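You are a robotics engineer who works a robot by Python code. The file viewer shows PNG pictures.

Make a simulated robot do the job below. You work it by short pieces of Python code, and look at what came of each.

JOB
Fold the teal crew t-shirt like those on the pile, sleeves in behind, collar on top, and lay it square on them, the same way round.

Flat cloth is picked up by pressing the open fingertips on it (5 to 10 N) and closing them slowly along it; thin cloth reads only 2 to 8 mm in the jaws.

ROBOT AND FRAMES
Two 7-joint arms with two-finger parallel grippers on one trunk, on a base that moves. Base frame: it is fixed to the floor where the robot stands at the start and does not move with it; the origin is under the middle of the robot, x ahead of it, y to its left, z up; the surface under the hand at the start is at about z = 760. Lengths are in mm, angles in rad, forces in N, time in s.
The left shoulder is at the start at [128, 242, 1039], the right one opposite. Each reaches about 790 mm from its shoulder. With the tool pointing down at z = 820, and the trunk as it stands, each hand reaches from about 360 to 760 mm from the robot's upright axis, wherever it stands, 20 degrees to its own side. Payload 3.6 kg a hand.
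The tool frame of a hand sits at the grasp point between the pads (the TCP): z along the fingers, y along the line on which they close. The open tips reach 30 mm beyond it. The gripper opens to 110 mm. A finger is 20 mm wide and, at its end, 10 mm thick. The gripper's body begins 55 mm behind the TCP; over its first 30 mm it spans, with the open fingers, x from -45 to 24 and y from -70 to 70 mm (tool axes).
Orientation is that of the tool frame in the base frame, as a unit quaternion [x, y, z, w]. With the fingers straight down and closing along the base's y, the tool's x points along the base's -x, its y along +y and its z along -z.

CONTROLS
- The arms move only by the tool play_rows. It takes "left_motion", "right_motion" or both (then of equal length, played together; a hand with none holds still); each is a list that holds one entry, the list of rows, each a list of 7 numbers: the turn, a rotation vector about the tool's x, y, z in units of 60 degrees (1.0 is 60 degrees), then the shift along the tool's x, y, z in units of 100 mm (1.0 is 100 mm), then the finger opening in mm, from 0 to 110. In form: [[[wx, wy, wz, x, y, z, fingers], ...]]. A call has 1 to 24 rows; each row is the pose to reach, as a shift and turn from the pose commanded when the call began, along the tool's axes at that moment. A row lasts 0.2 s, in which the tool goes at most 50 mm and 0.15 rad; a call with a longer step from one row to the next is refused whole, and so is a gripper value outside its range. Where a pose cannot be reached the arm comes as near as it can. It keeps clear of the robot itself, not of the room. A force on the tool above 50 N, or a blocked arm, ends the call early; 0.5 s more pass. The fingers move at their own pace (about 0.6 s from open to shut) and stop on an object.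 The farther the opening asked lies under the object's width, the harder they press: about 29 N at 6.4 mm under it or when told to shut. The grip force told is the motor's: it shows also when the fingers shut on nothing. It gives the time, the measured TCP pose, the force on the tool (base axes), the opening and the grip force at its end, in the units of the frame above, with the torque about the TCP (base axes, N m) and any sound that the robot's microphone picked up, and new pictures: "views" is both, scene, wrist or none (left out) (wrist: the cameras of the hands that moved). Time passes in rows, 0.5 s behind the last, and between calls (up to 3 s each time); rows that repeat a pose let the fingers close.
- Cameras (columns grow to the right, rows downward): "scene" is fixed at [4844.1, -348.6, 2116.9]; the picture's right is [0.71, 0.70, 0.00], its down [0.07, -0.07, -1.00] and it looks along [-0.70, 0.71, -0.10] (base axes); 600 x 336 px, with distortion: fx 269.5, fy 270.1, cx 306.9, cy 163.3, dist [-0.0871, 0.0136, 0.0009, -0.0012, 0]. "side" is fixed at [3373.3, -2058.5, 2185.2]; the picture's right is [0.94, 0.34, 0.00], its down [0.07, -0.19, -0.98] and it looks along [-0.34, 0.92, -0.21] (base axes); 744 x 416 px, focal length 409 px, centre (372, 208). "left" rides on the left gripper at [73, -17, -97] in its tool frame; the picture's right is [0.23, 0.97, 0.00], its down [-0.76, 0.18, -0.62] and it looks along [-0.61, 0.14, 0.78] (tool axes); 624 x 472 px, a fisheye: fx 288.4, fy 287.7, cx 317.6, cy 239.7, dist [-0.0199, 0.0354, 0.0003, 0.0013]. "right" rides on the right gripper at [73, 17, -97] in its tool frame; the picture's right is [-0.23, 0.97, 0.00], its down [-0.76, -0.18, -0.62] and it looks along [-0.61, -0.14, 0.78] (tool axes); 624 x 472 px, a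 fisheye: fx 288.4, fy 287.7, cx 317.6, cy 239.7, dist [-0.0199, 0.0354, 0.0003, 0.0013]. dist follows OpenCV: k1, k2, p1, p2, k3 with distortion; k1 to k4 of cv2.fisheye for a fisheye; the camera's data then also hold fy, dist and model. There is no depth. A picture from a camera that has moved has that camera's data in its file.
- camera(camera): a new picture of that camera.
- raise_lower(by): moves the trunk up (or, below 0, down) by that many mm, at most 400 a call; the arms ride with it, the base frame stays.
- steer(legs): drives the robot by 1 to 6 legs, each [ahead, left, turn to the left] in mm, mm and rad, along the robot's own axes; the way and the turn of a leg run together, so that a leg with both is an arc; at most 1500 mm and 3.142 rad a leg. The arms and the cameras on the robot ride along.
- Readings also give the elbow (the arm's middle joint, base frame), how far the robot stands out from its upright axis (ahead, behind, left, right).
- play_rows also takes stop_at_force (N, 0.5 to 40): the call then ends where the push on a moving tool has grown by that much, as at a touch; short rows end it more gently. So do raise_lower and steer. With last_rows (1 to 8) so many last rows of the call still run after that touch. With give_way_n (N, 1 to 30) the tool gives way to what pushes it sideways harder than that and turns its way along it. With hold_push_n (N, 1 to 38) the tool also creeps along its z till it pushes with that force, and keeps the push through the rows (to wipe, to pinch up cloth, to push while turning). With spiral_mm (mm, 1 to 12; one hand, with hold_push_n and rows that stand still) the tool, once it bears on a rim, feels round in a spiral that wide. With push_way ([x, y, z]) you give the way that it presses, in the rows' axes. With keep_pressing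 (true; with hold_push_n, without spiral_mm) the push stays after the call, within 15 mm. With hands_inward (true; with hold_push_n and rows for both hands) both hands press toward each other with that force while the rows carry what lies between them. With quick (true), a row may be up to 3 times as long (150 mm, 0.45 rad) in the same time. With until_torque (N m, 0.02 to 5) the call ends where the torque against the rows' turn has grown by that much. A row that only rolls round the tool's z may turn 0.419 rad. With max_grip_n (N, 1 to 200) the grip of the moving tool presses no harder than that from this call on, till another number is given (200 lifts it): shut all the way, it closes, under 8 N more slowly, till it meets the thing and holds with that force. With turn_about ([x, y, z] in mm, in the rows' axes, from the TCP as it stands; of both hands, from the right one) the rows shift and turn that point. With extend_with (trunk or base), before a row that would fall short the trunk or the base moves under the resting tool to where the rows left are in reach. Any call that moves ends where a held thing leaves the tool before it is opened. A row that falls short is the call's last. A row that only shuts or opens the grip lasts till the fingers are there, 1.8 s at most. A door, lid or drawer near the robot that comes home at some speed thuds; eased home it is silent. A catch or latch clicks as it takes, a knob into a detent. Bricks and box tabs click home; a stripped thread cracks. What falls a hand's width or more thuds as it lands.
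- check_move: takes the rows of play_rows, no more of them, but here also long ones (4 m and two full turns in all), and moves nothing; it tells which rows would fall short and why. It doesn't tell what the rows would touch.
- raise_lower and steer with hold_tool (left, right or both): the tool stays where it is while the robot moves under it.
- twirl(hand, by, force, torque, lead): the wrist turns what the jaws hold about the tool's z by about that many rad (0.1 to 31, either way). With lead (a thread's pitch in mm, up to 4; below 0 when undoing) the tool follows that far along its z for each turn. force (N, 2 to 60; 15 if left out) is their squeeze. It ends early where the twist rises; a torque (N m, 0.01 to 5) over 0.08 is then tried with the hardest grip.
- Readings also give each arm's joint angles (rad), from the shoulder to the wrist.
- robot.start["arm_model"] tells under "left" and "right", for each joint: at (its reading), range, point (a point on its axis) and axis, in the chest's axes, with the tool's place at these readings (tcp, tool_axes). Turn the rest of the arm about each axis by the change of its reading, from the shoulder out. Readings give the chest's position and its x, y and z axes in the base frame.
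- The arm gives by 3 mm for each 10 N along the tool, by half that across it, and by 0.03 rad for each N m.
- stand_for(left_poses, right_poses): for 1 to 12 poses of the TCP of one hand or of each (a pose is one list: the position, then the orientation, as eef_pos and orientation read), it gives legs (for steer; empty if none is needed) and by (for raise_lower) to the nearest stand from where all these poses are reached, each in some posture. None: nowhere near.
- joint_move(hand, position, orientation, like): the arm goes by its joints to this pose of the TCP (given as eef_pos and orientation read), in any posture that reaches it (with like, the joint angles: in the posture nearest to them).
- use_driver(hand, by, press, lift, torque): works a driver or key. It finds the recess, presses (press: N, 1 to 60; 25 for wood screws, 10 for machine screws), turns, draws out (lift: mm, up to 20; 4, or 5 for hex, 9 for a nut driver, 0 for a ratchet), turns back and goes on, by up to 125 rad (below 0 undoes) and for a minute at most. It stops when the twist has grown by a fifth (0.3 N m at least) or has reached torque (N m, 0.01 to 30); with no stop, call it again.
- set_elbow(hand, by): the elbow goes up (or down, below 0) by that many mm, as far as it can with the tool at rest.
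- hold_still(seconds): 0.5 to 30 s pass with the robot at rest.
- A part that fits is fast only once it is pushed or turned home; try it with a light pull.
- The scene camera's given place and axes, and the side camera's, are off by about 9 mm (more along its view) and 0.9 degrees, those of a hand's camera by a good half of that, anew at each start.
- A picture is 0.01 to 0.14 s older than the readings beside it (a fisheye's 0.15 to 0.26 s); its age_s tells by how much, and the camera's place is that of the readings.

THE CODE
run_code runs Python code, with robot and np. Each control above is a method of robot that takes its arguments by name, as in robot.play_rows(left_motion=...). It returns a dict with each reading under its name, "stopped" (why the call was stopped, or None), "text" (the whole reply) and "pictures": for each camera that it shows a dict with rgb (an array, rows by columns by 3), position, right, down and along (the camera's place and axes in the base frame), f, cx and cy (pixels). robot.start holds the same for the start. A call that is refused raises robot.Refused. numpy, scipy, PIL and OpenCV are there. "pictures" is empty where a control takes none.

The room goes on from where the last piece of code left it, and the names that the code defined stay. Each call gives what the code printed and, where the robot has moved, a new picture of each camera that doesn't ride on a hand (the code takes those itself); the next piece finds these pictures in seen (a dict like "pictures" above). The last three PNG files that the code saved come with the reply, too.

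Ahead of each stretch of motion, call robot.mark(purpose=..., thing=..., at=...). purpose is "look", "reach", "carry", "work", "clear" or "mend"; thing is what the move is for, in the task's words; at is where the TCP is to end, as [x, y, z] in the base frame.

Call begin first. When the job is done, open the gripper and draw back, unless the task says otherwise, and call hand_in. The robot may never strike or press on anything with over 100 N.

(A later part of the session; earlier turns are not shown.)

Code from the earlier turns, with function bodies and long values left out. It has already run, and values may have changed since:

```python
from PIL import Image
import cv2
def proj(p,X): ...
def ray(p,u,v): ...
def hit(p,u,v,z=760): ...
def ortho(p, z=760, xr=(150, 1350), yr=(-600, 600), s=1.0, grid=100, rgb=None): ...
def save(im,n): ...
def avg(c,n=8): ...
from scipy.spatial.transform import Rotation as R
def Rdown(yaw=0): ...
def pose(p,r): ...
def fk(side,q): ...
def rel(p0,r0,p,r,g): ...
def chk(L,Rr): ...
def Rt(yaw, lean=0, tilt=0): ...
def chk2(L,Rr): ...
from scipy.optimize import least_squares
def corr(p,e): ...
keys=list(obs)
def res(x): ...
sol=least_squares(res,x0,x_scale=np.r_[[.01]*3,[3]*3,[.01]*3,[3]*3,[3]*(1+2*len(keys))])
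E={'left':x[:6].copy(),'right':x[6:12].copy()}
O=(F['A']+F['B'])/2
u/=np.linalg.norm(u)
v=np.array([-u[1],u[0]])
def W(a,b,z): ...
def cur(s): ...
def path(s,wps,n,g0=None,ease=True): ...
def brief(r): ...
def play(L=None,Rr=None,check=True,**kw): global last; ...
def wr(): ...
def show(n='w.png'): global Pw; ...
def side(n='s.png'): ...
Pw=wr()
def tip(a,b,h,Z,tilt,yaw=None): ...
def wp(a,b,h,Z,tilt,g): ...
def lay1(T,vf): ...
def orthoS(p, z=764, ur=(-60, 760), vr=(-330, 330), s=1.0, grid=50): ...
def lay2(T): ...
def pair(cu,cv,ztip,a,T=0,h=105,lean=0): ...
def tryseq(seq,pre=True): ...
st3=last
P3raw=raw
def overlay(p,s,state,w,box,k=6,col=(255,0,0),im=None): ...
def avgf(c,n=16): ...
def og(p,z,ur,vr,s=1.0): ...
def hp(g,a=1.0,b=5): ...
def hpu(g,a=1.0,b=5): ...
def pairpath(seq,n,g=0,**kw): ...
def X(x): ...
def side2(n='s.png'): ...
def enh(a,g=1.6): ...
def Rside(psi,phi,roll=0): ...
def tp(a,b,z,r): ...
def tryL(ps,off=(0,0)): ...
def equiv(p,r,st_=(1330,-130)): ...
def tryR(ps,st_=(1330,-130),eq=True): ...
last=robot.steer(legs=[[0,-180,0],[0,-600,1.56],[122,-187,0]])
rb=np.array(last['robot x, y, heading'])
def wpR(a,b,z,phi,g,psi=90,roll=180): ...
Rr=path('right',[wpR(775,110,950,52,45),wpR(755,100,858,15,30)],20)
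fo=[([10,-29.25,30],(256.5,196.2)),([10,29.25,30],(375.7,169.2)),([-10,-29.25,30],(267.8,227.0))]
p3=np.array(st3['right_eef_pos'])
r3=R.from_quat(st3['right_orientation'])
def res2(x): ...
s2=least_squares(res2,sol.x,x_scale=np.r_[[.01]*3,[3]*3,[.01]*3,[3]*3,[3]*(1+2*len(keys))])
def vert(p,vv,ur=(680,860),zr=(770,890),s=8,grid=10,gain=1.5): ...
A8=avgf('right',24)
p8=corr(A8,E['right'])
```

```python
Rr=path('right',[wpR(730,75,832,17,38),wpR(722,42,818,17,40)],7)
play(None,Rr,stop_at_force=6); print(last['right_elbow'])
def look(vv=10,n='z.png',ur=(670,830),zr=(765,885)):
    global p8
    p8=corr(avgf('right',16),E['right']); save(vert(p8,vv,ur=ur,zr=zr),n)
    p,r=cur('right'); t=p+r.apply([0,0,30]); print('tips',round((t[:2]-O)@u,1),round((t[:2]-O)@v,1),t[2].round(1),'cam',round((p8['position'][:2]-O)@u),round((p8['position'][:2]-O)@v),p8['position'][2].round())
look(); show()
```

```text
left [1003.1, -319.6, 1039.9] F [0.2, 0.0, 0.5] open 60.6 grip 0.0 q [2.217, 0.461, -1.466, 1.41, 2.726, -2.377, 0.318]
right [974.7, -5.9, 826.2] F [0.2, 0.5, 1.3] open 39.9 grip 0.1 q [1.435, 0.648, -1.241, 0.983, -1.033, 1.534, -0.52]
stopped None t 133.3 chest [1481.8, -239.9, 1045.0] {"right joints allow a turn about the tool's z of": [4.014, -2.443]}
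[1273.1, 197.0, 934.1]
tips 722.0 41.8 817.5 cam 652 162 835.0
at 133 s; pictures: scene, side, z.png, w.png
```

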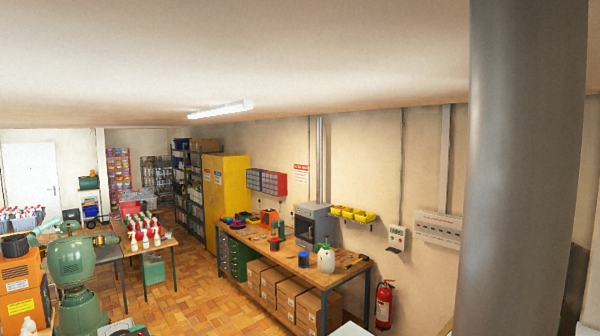

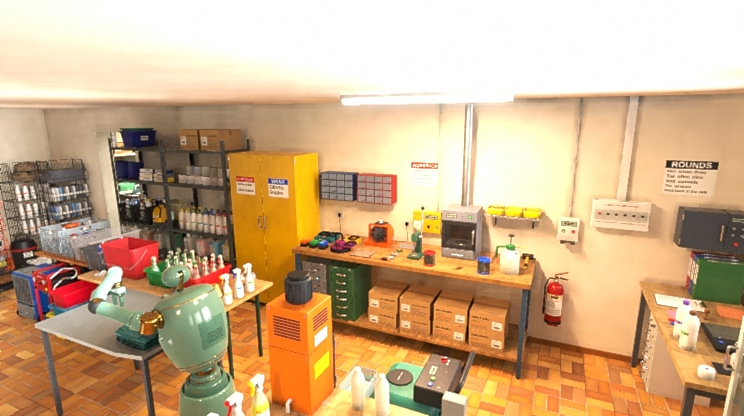

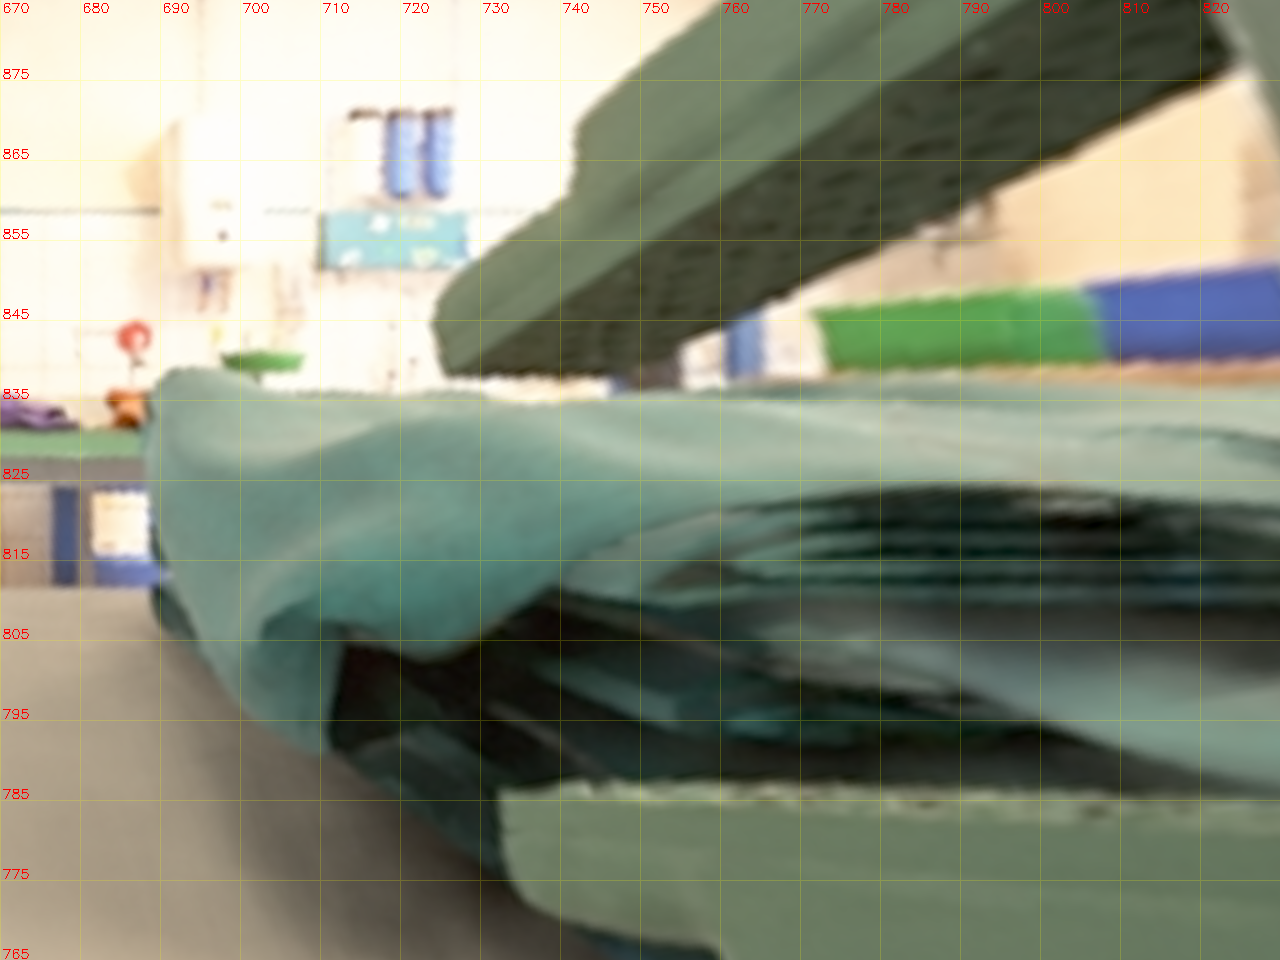

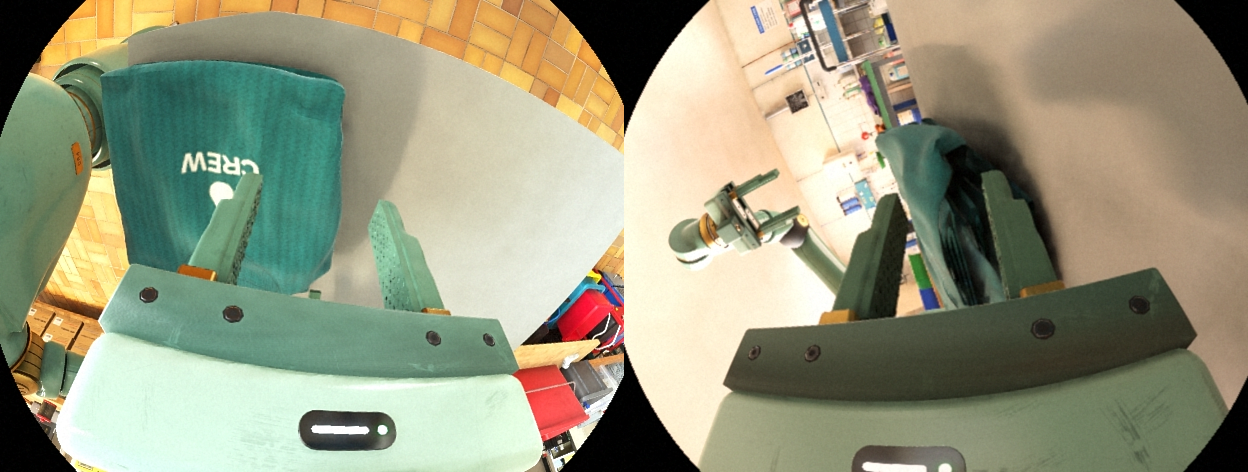

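```python
pl9=corr(avgf('left',12),E['left']); pl9['rgb']=pl9['rgb'].astype(np.uint8); p9=p8
print((pl9['position'][:2]-O)@u,(pl9['position'][:2]-O)@v,pl9['position'][2])
save(np.hstack([orthoS(pl9,z=zz,ur=(680,820),vr=(-80,80),s=5,grid=20) for zz in (843,812)]),'o.png')
```

```text
789.3745704286781 -315.60686092757066 1139.572409092872
at 133 s; pictures: o.png
```

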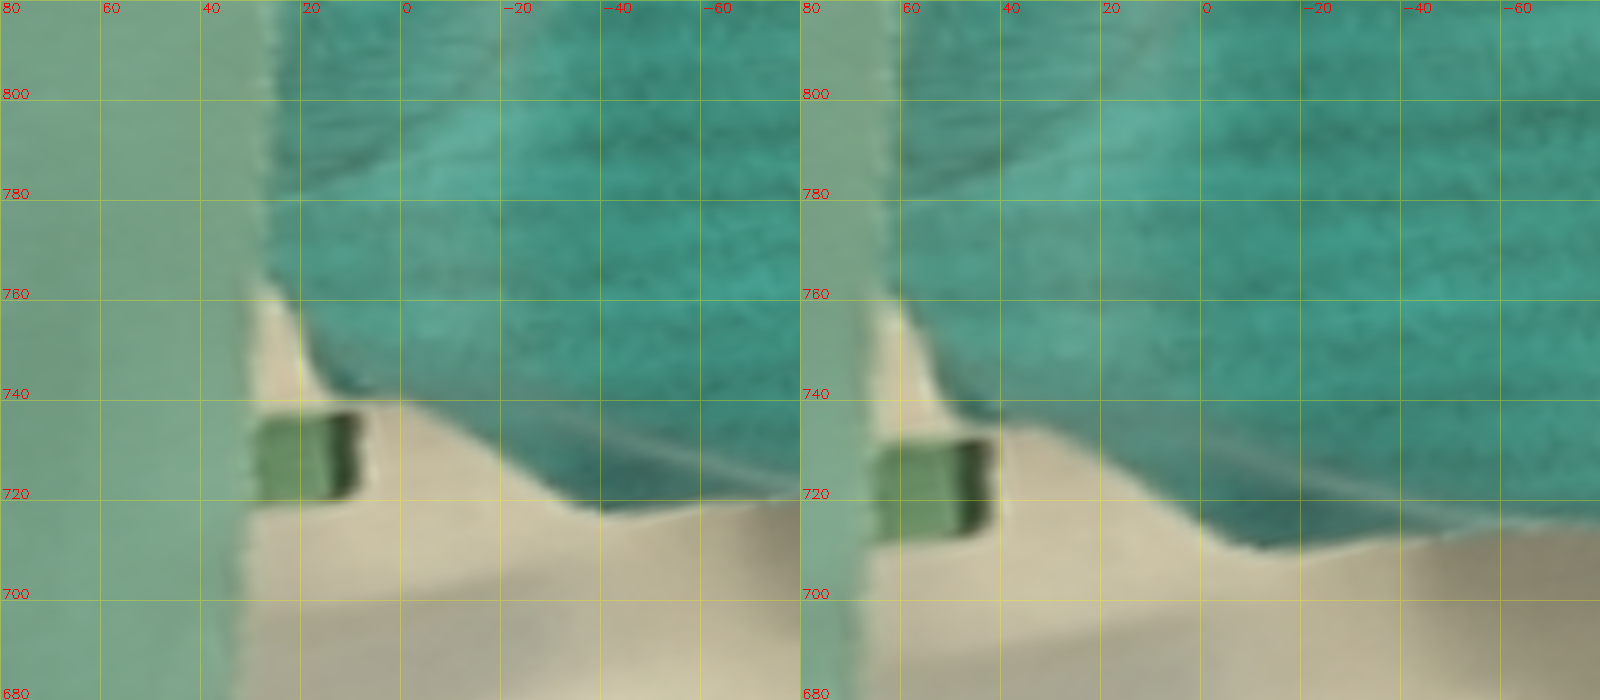

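```python
Rr=path('right',[wpR(729,-8,817,20,50)],6)
play(None,Rr,stop_at_force=5); look(-15,ur=(680,800),zr=(765,860)); show()
```

```text
left [1003.2, -319.7, 1039.9] F [0.1, -0.1, 0.4] open 60.6 grip 0.1 q [2.217, 0.461, -1.466, 1.41, 2.726, -2.377, 0.318]
right [977.9, -56.9, 827.4] F [0.0, 0.6, 1.4] open 48.9 grip 0.0 q [1.433, 0.628, -1.248, 1.143, -1.059, 1.342, -0.33]
stopped None t 135.8 chest [1481.9, -239.9, 1045.0] {"right joints allow a turn about the tool's z of": [4.014, -2.618]}
tips 729.2 -8.2 817.1 cam 659 111 842.0
at 136 s; pictures: scene, side, z.png, w.png
```

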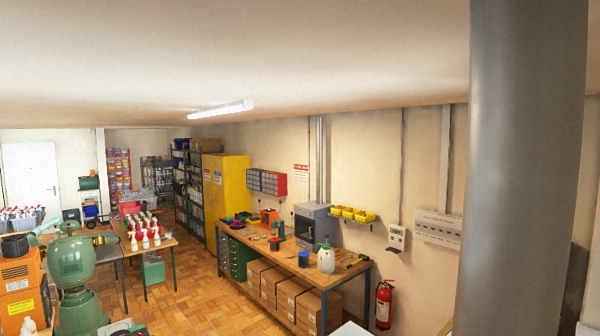

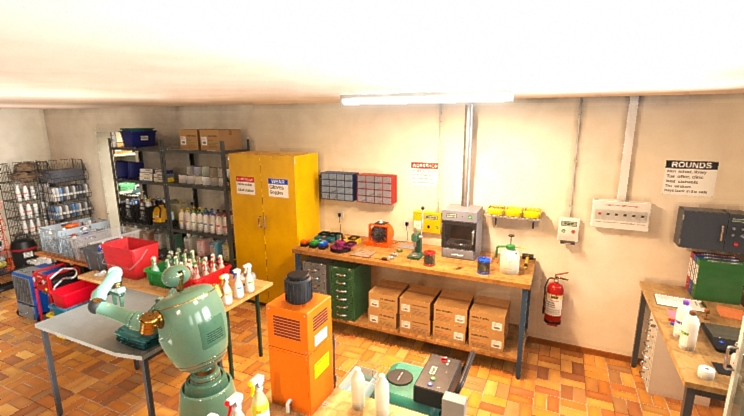

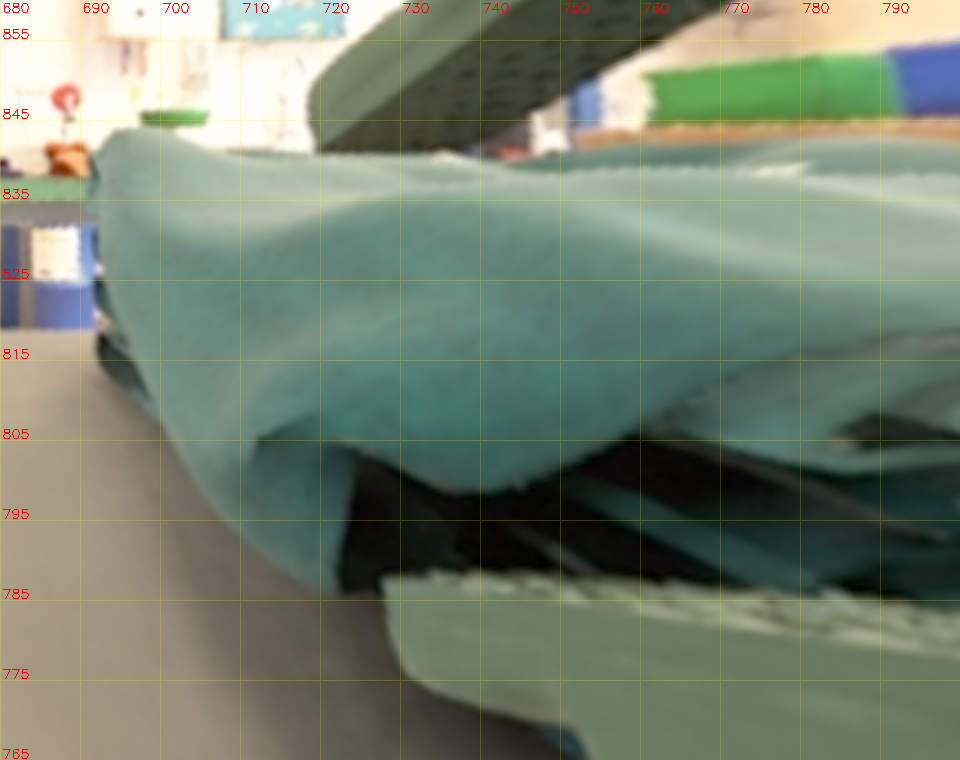

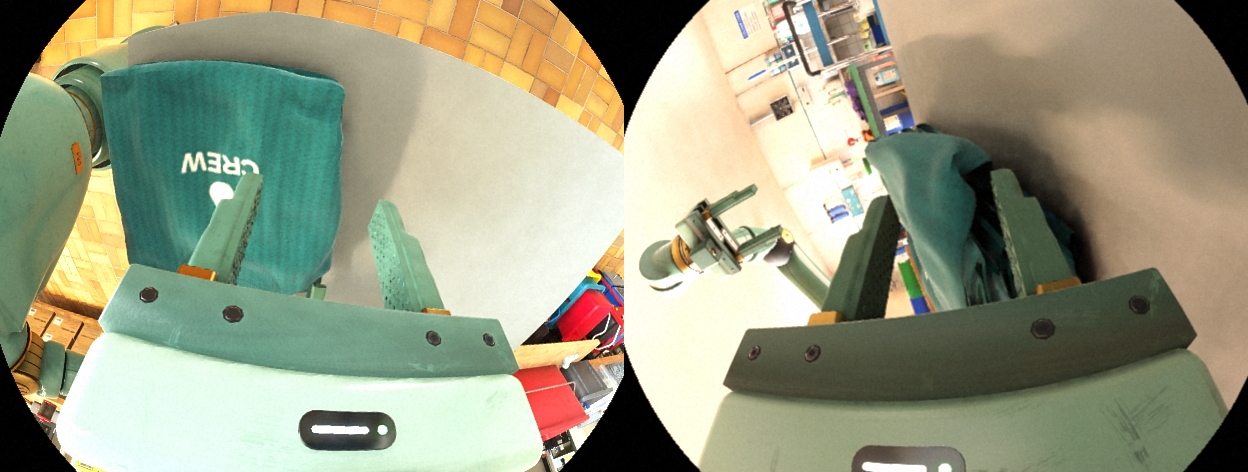

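```python
Rr=path('right',[wpR(733.5,-18,817.5,20,50),wpR(733.5,-40,818,20,50)],6)
play(None,Rr,stop_at_force=4); look(-25,'z0.png',ur=(680,800),zr=(765,860)); show()
```

```text
left [1003.3, -319.6, 1040.0] F [0.1, 0.0, 0.5] open 60.6 grip 0.0 q [2.217, 0.461, -1.466, 1.41, 2.726, -2.377, 0.318]
right [979.5, -89.0, 828.6] F [0.0, 0.8, 1.3] open 48.9 grip 0.0 q [1.424, 0.6, -1.248, 1.213, -1.07, 1.236, -0.232]
stopped None t 137.8 chest [1482.0, -239.9, 1045.0] {"right joints allow a turn about the tool's z of": [4.014, -2.793]}
tips 733.1 -40.0 818.2 cam 664 79 844.0
at 138 s; pictures: scene, side, z0.png, w.png
```

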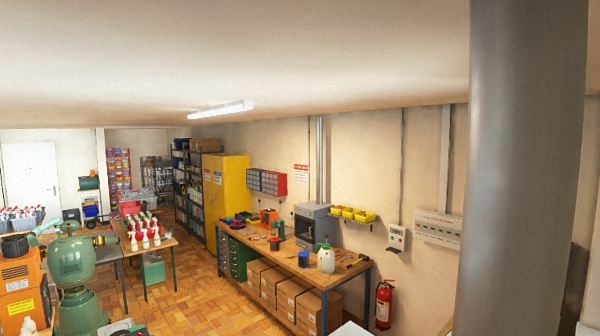

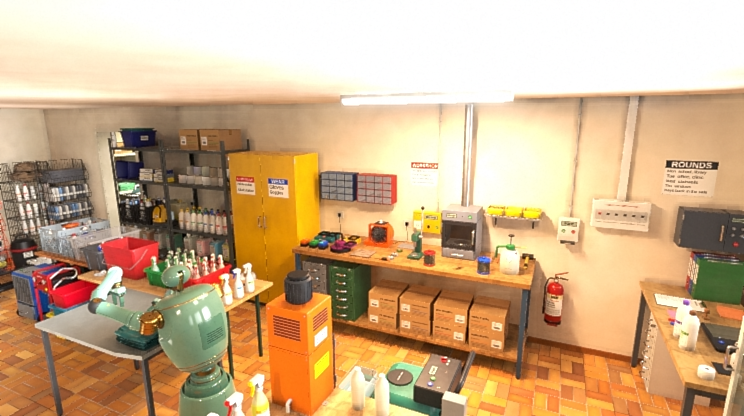

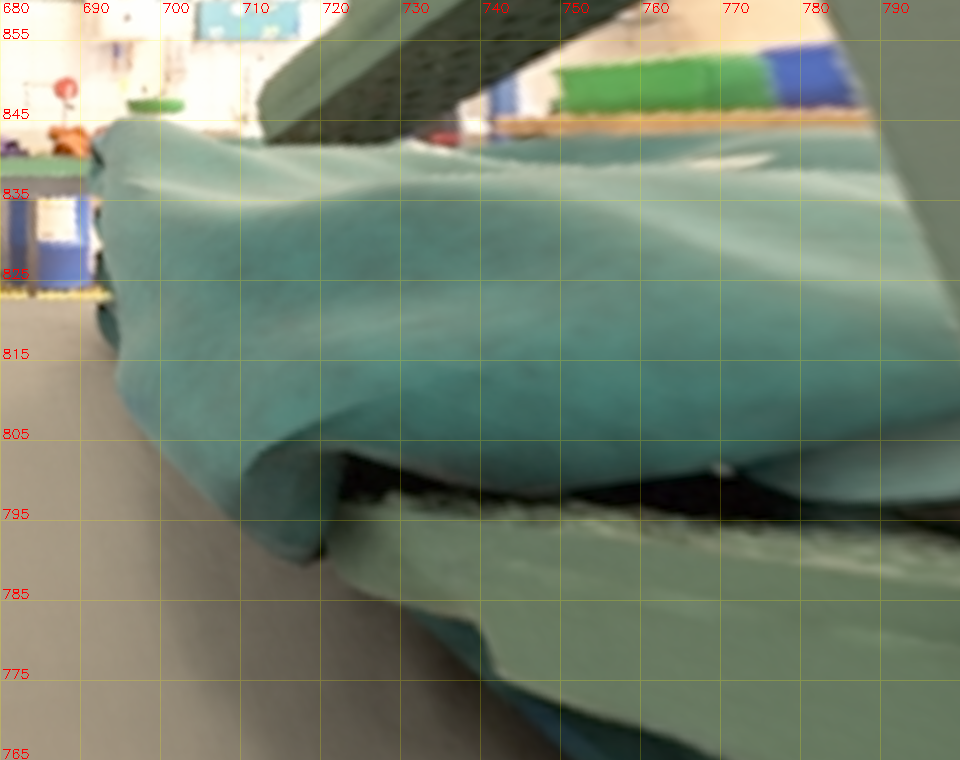

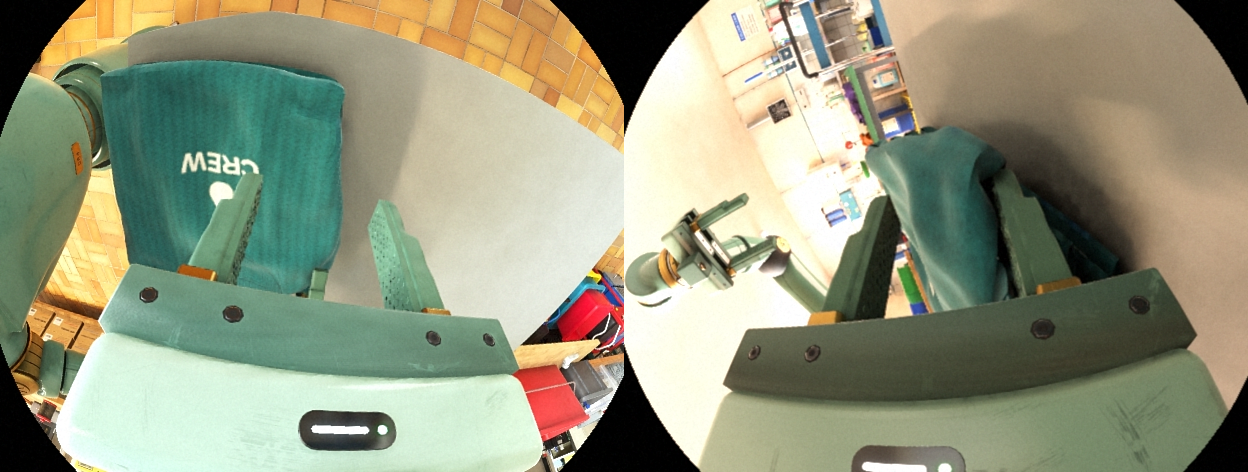

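```python
Rr=path('right',[wpR(730,-42,827,19,38),wpR(728,-42,836,17,24)],6,ease=False)
play(None,Rr); look(-25,'z0.png',ur=(680,800),zr=(780,875)); show()
```

```text
left [1003.3, -319.6, 1040.0] F [0.1, 0.1, 0.4] open 60.6 grip 0.1 q [2.217, 0.461, -1.466, 1.41, 2.726, -2.377, 0.318]
right [974.2, -89.1, 844.5] F [0.3, 0.8, 1.2] open 21.9 grip 0.0 q [1.428, 0.585, -1.218, 1.176, -1.035, 1.278, -0.264]
stopped None t 139.2 chest [1482.0, -239.9, 1045.0] {"right joints allow a turn about the tool's z of": [4.014, -2.793]}
tips 728.0 -41.1 835.8 cam 658 79 854.0
at 139 s; pictures: scene, side, z0.png, w.png
```

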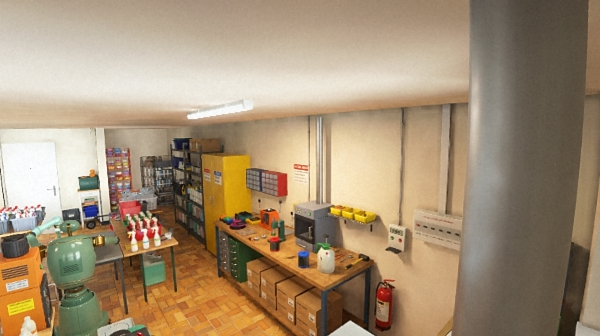

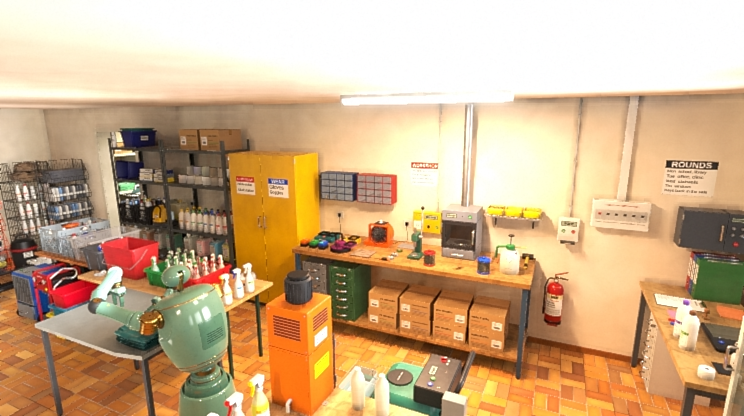

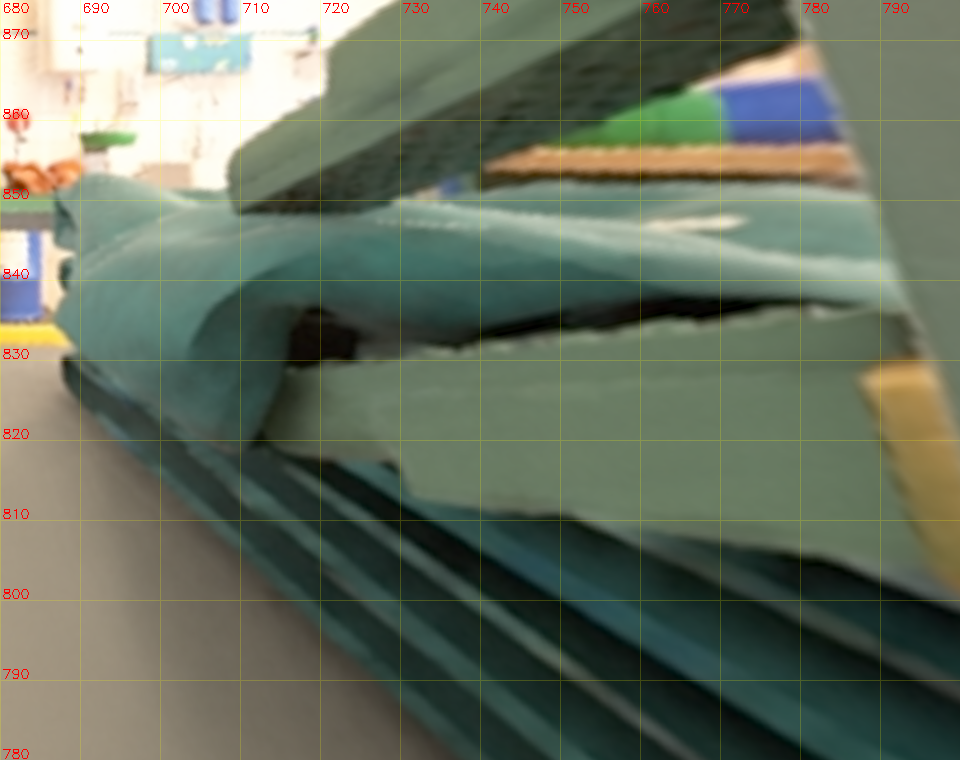

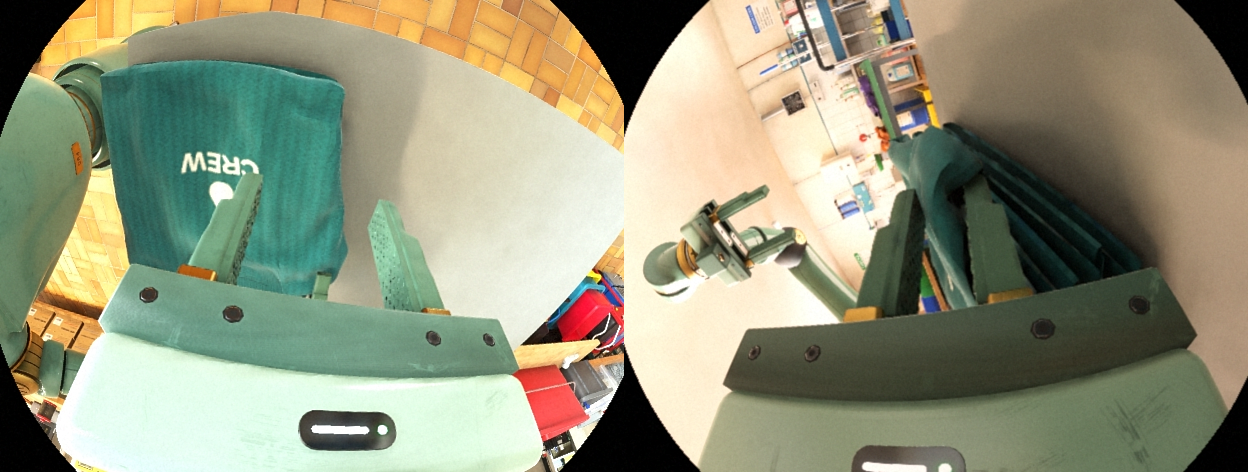

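```python
Rr=path('right',[wpR(728,-41,838,17,0)],3,ease=False); Rr+= [Rr[-1]]*2
play(None,Rr)
if last['right_opening']>0.8:
    Rr=path('right',[wpR(745,-45,895,15,0)],6); play(None,Rr)
look(-25,'z0.png',ur=(680,860),zr=(790,920)); show()
```

```text
left [1003.2, -319.6, 1040.0] F [0.1, 0.0, 0.4] open 60.6 grip 0.0 q [2.217, 0.461, -1.466, 1.41, 2.726, -2.377, 0.318]
right [974.1, -89.2, 846.5] F [0.3, 0.6, 1.1] open 3.6 grip 21.9 q [1.428, 0.585, -1.216, 1.18, -1.035, 1.278, -0.265]
stopped None t 140.3 chest [1482.0, -239.8, 1045.0] {'left_mean force': [0.16, 0.04, 0.47], 'right_mean force': [0.35, 0.57, 1.14], "right joints allow a turn about the tool's z of": [4.014, -2.793]}
left [1003.2, -319.6, 1039.9] F [0.2, 0.0, 0.5] open 60.6 grip 0.0 q [2.217, 0.461, -1.466, 1.41, 2.726, -2.377, 0.318]
right [991.1, -94.7, 902.7] F [0.3, 0.4, 1.2] open 3.6 grip 21.3 q [1.487, 0.67, -1.211, 1.365, -0.984, 1.194, -0.11]
stopped None t 142.8 chest [1481.9, -239.9, 1045.0] {"right joints allow a turn about the tool's z of": [3.84, -2.967]}
tips 745.2 -45.6 894.9 cam 676 75 910.0
at 143 s; pictures: scene, side, z0.png, w.png
```

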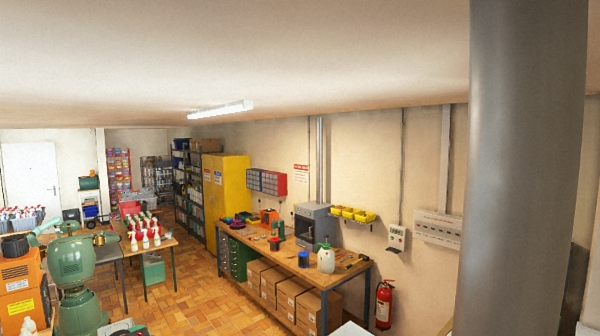

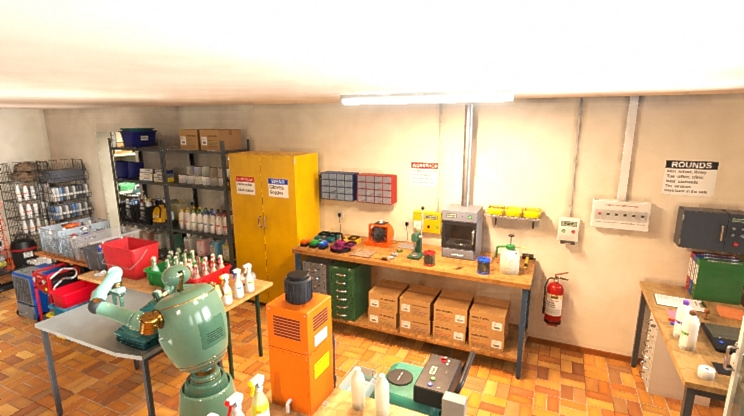

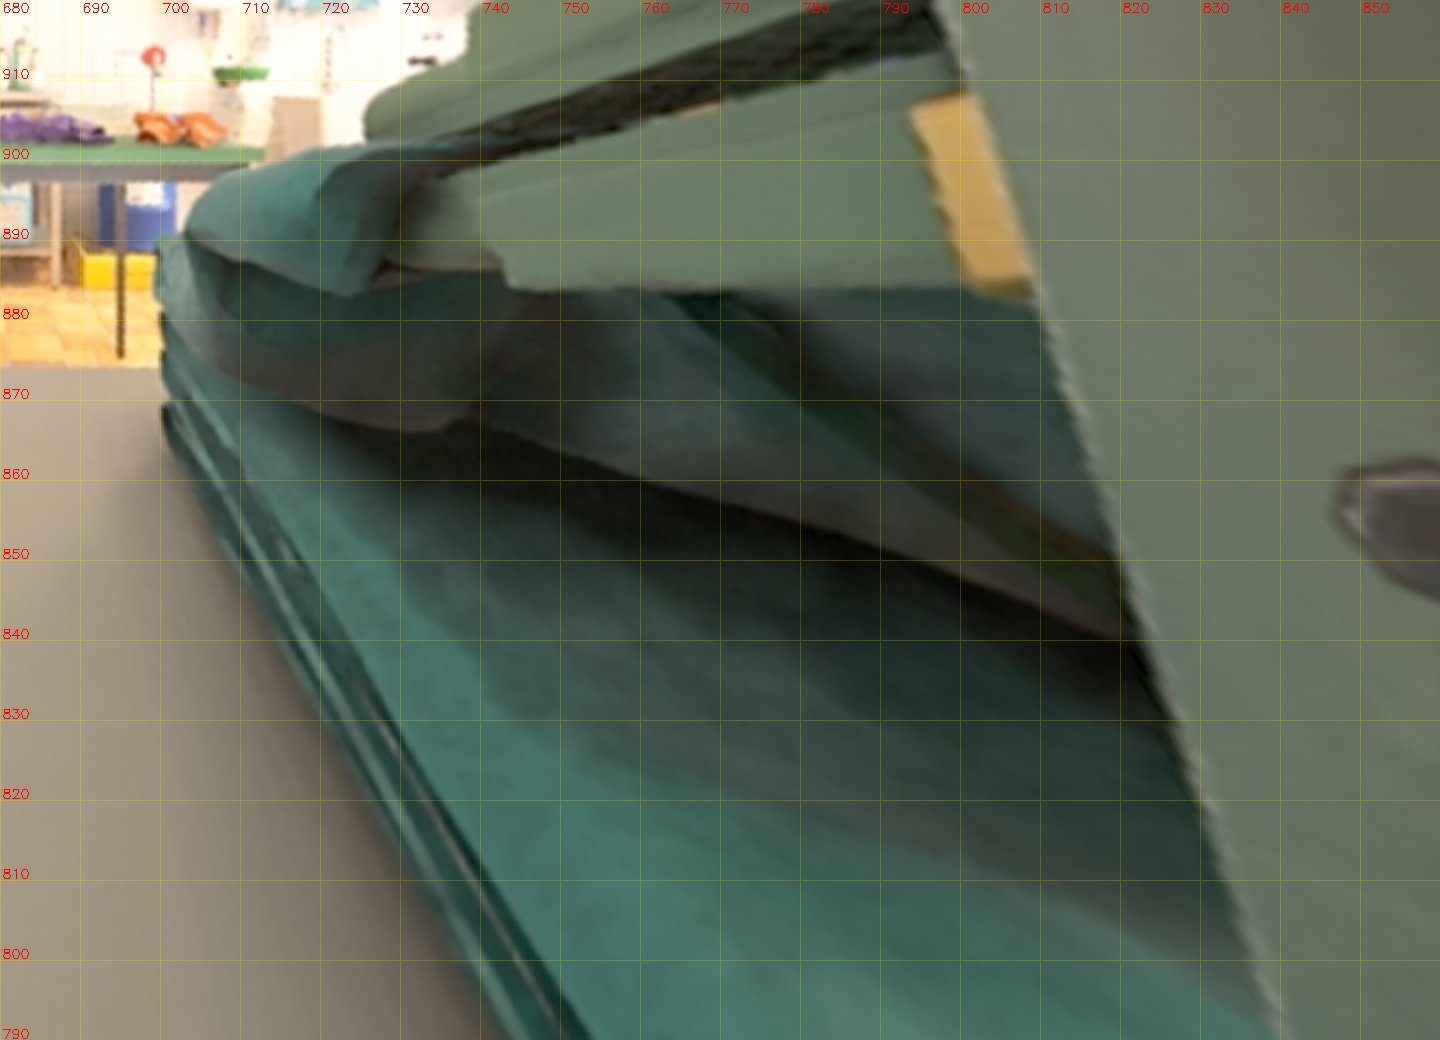

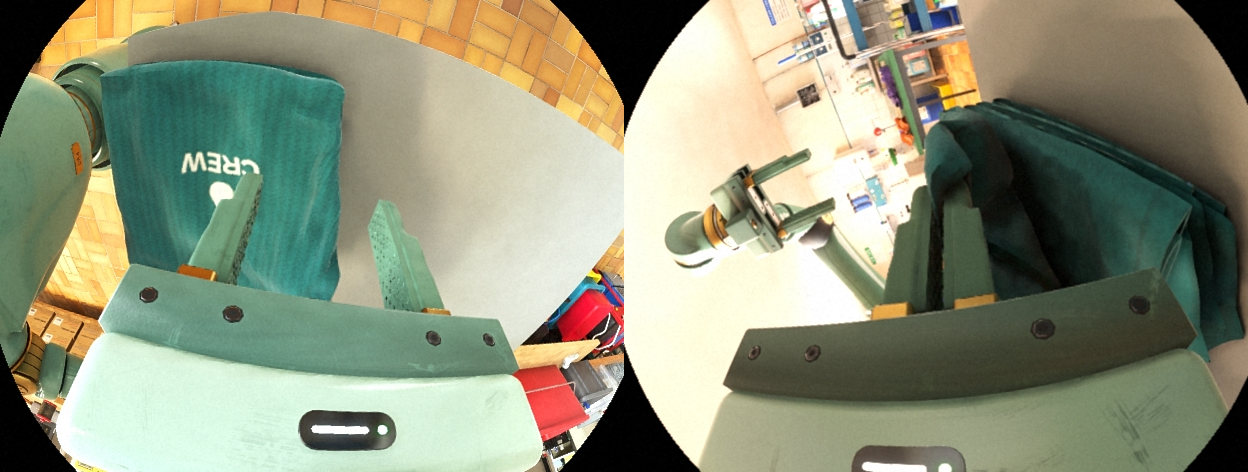

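```python
seq=[wpR(785,-72,955,17,0,roll=215),wpR(835,-98,985,19,0,roll=280),wpR(865,-105,985,21,0,roll=340)]
Rr=path('right',seq,22)
play(None,Rr); print(last['right_elbow']); show(); side()
```

```text
Traceback (most recent call last):
  File "code54", line 4, in <module>
    play(None,Rr); print(last['right_elbow']); show(); side()
    ~~~~^^^^^^^^^
  File "code10", line 33, in play
    r=robot.play_rows(**m,**kw); last=r
Refused: row 5 steps farther than a row can; nothing moved
at 143 s; pictures: scene, side
```

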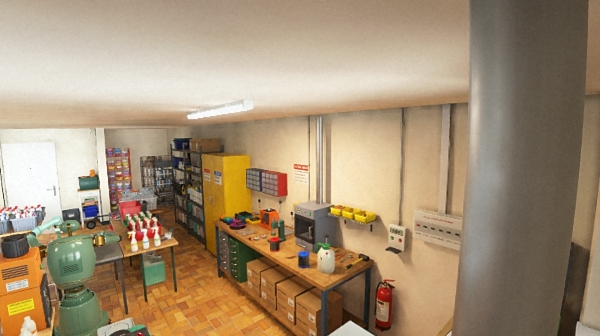

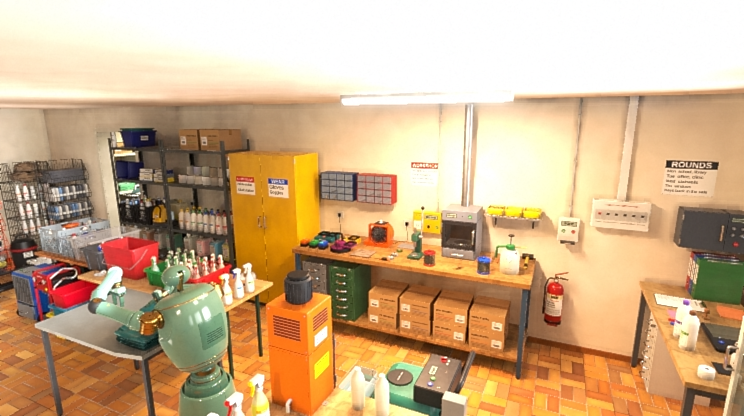

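```python
seq=[wpR(785,-72,955,17,0,roll=218),wpR(840,-100,988,19,0,roll=280)]
Rr=path('right',seq,17)
play(None,Rr); print(last['right_elbow']); show()
Image.fromarray((255*(Pw['right']['rgb']/255.)**0.7).astype(np.uint8)).resize((1248,944),Image.BICUBIC).save('z.png')
```

```text
left [1003.3, -319.7, 1040.0] F [0.1, 0.1, 0.2] open 60.6 grip 0.0 q [2.217, 0.461, -1.466, 1.41, 2.726, -2.377, 0.318]
right [1081.8, -156.6, 997.9] F [-0.2, 0.5, 0.8] open 3.6 grip 21.0 q [1.911, 0.822, -1.545, 1.894, -0.792, 0.759, 2.093]
stopped None t 146.6 chest [1482.0, -239.9, 1045.1] {"right joints allow a turn about the tool's z of": [1.92, -5.236]}
[1288.9, 238.1, 1048.0]
at 148 s; pictures: scene, side, w.png, z.png
```

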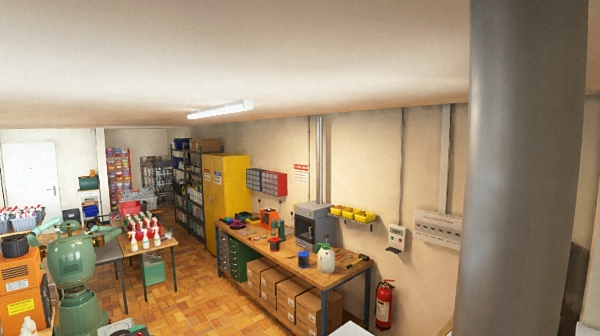

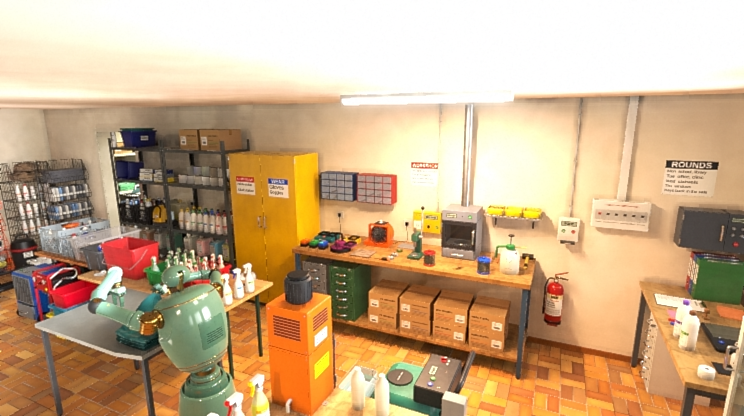

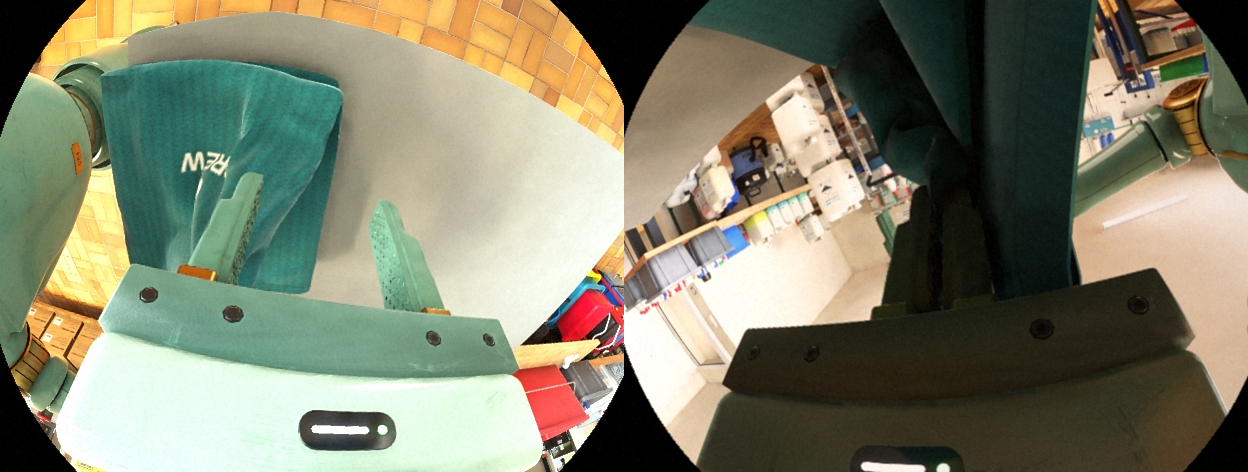

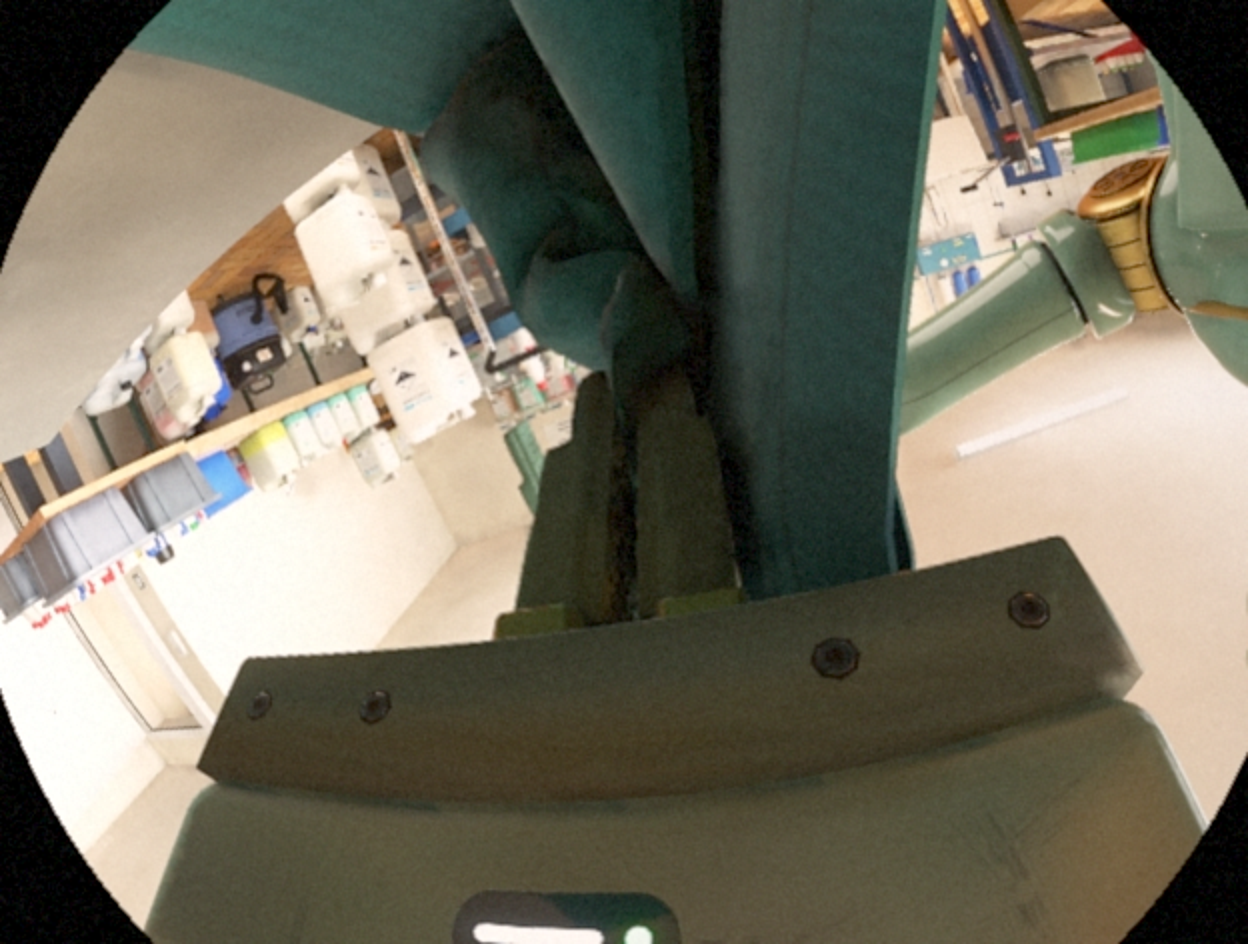

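```python
p8=corr(avgf('right',24),E['right']); print((p8['position'][:2]-O)@u,(p8['position'][:2]-O)@v,p8['position'][2])
save(vert(p8,-110,ur=(720,1000),zr=(820,1040),s=5,grid=20,gain=2.4),'z.png')
pl9=corr(avgf('left',8),E['left']); pl9['rgb']=(255*(pl9['rgb']/255)**0.75).astype(np.uint8)
save(orthoS(pl9,z=830,ur=(680,1080),vr=(-330,80),s=2.4),'o.png')
```

```text
869.2342716155445 35.79441982585634 964.5393029635463
at 148 s; pictures: z.png, o.png
```

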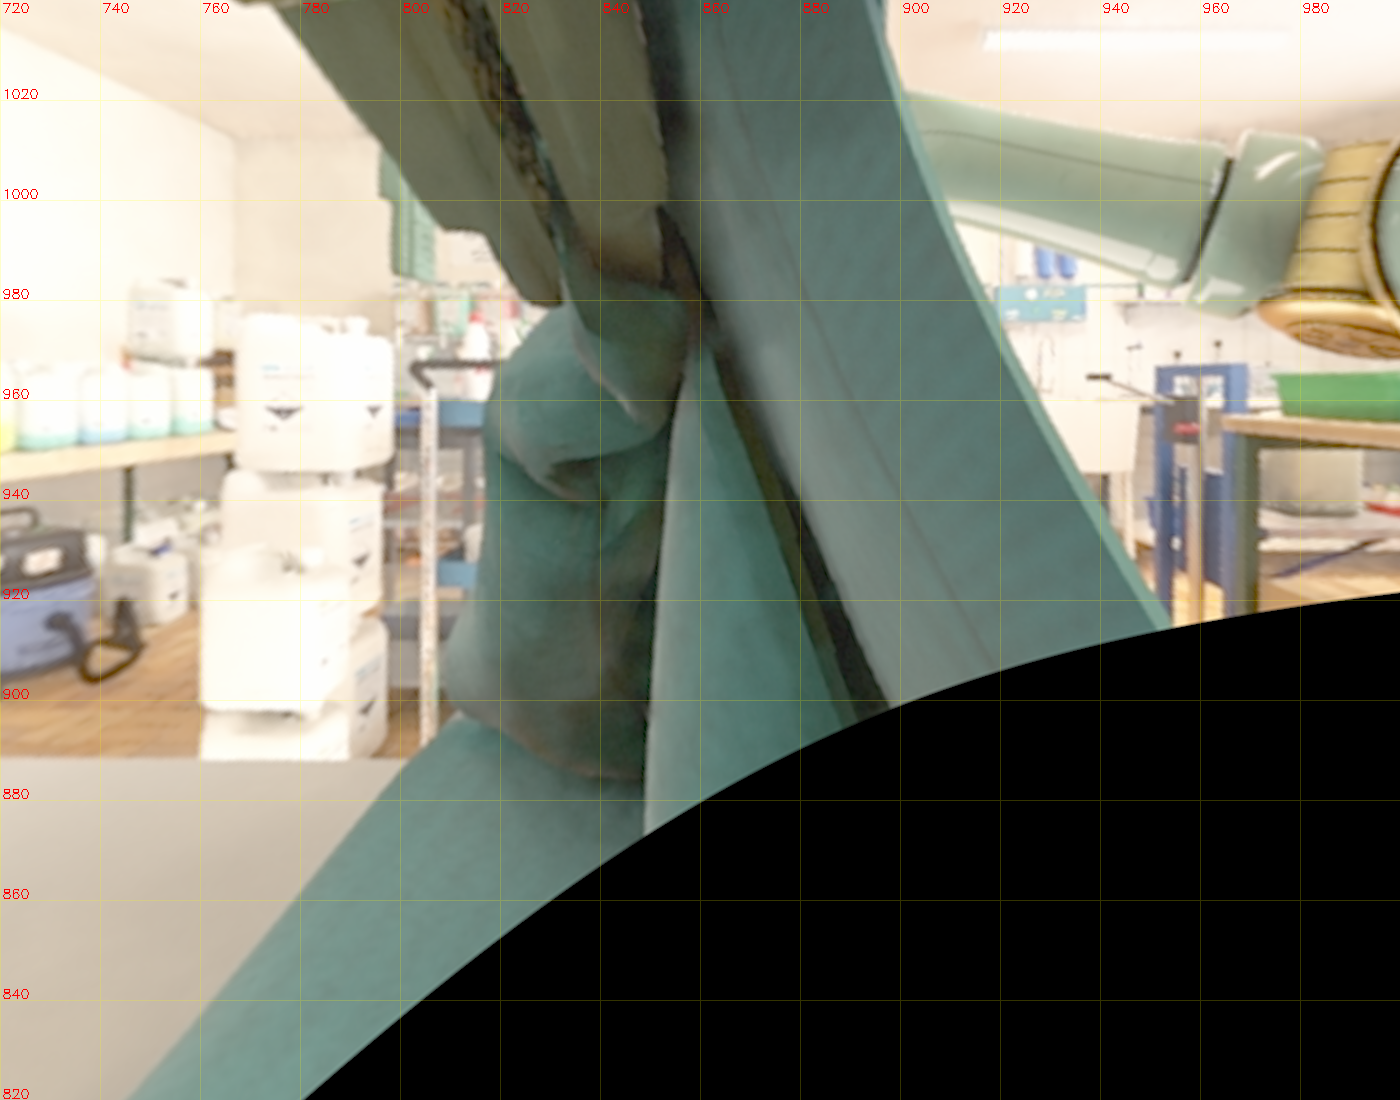

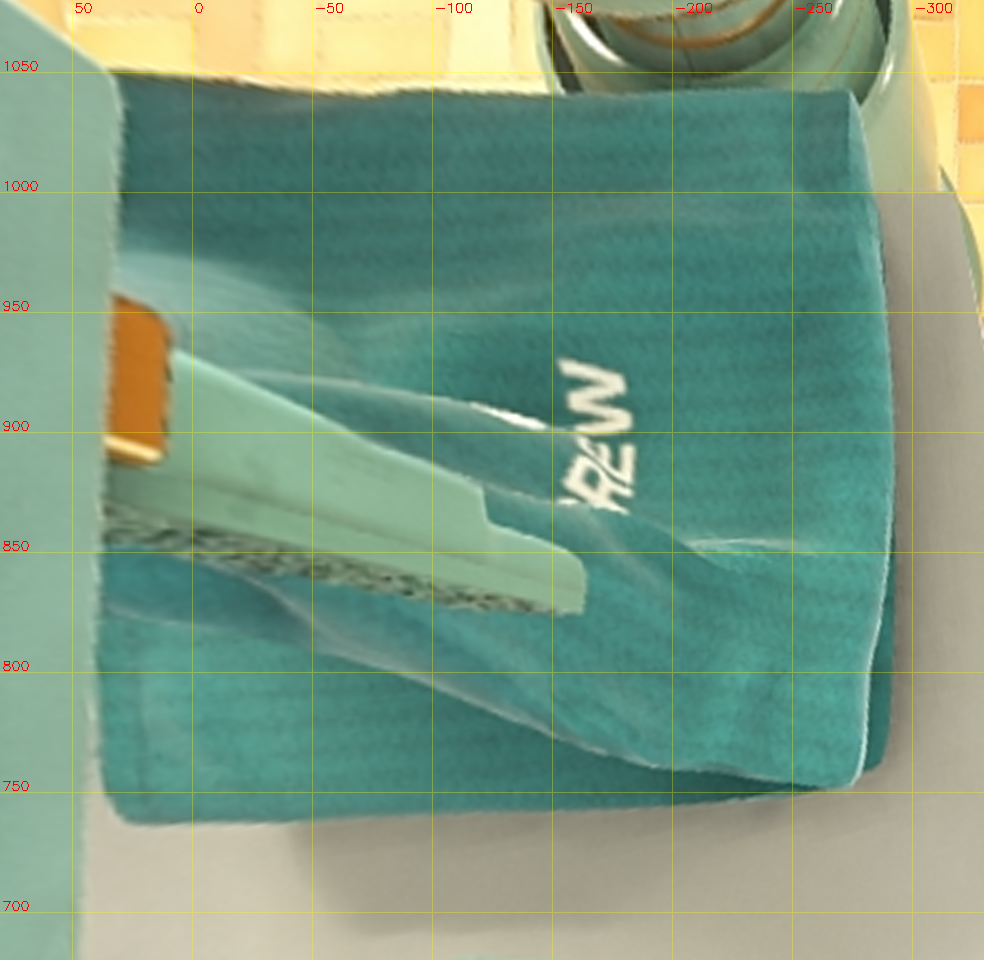

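```python
seq=[wpR(882,-114,968,21,0,roll=312),wpR(872,-90,905,23,0,roll=340),wpR(835,-56,866,25,0,roll=350)]
Rr=path('right',seq,18)
play(None,Rr); print(last['right_elbow']); show()
pl9=corr(avgf('left',8),E['left']); pl9['rgb']=(255*(pl9['rgb']/255)**0.75).astype(np.uint8)
save(orthoS(pl9,z=840,ur=(680,1080),vr=(-330,80),s=2.4),'o.png')
```

```text
left [1003.2, -319.7, 1039.9] F [0.3, 0.2, 0.4] open 60.6 grip 0.0 q [2.217, 0.461, -1.466, 1.41, 2.726, -2.377, 0.318]
right [1079.3, -114.2, 878.6] F [0.2, 0.4, 1.2] open 3.6 grip 20.8 q [2.063, 0.812, -2.079, 1.826, -0.351, 0.691, 2.733]
stopped None t 151.4 chest [1481.9, -239.9, 1045.0] {"right joints allow a turn about the tool's z of": [0.873, -6.283]}
[1290.1, 238.1, 1068.1]
at 153 s; pictures: scene, side, w.png, o.png
```

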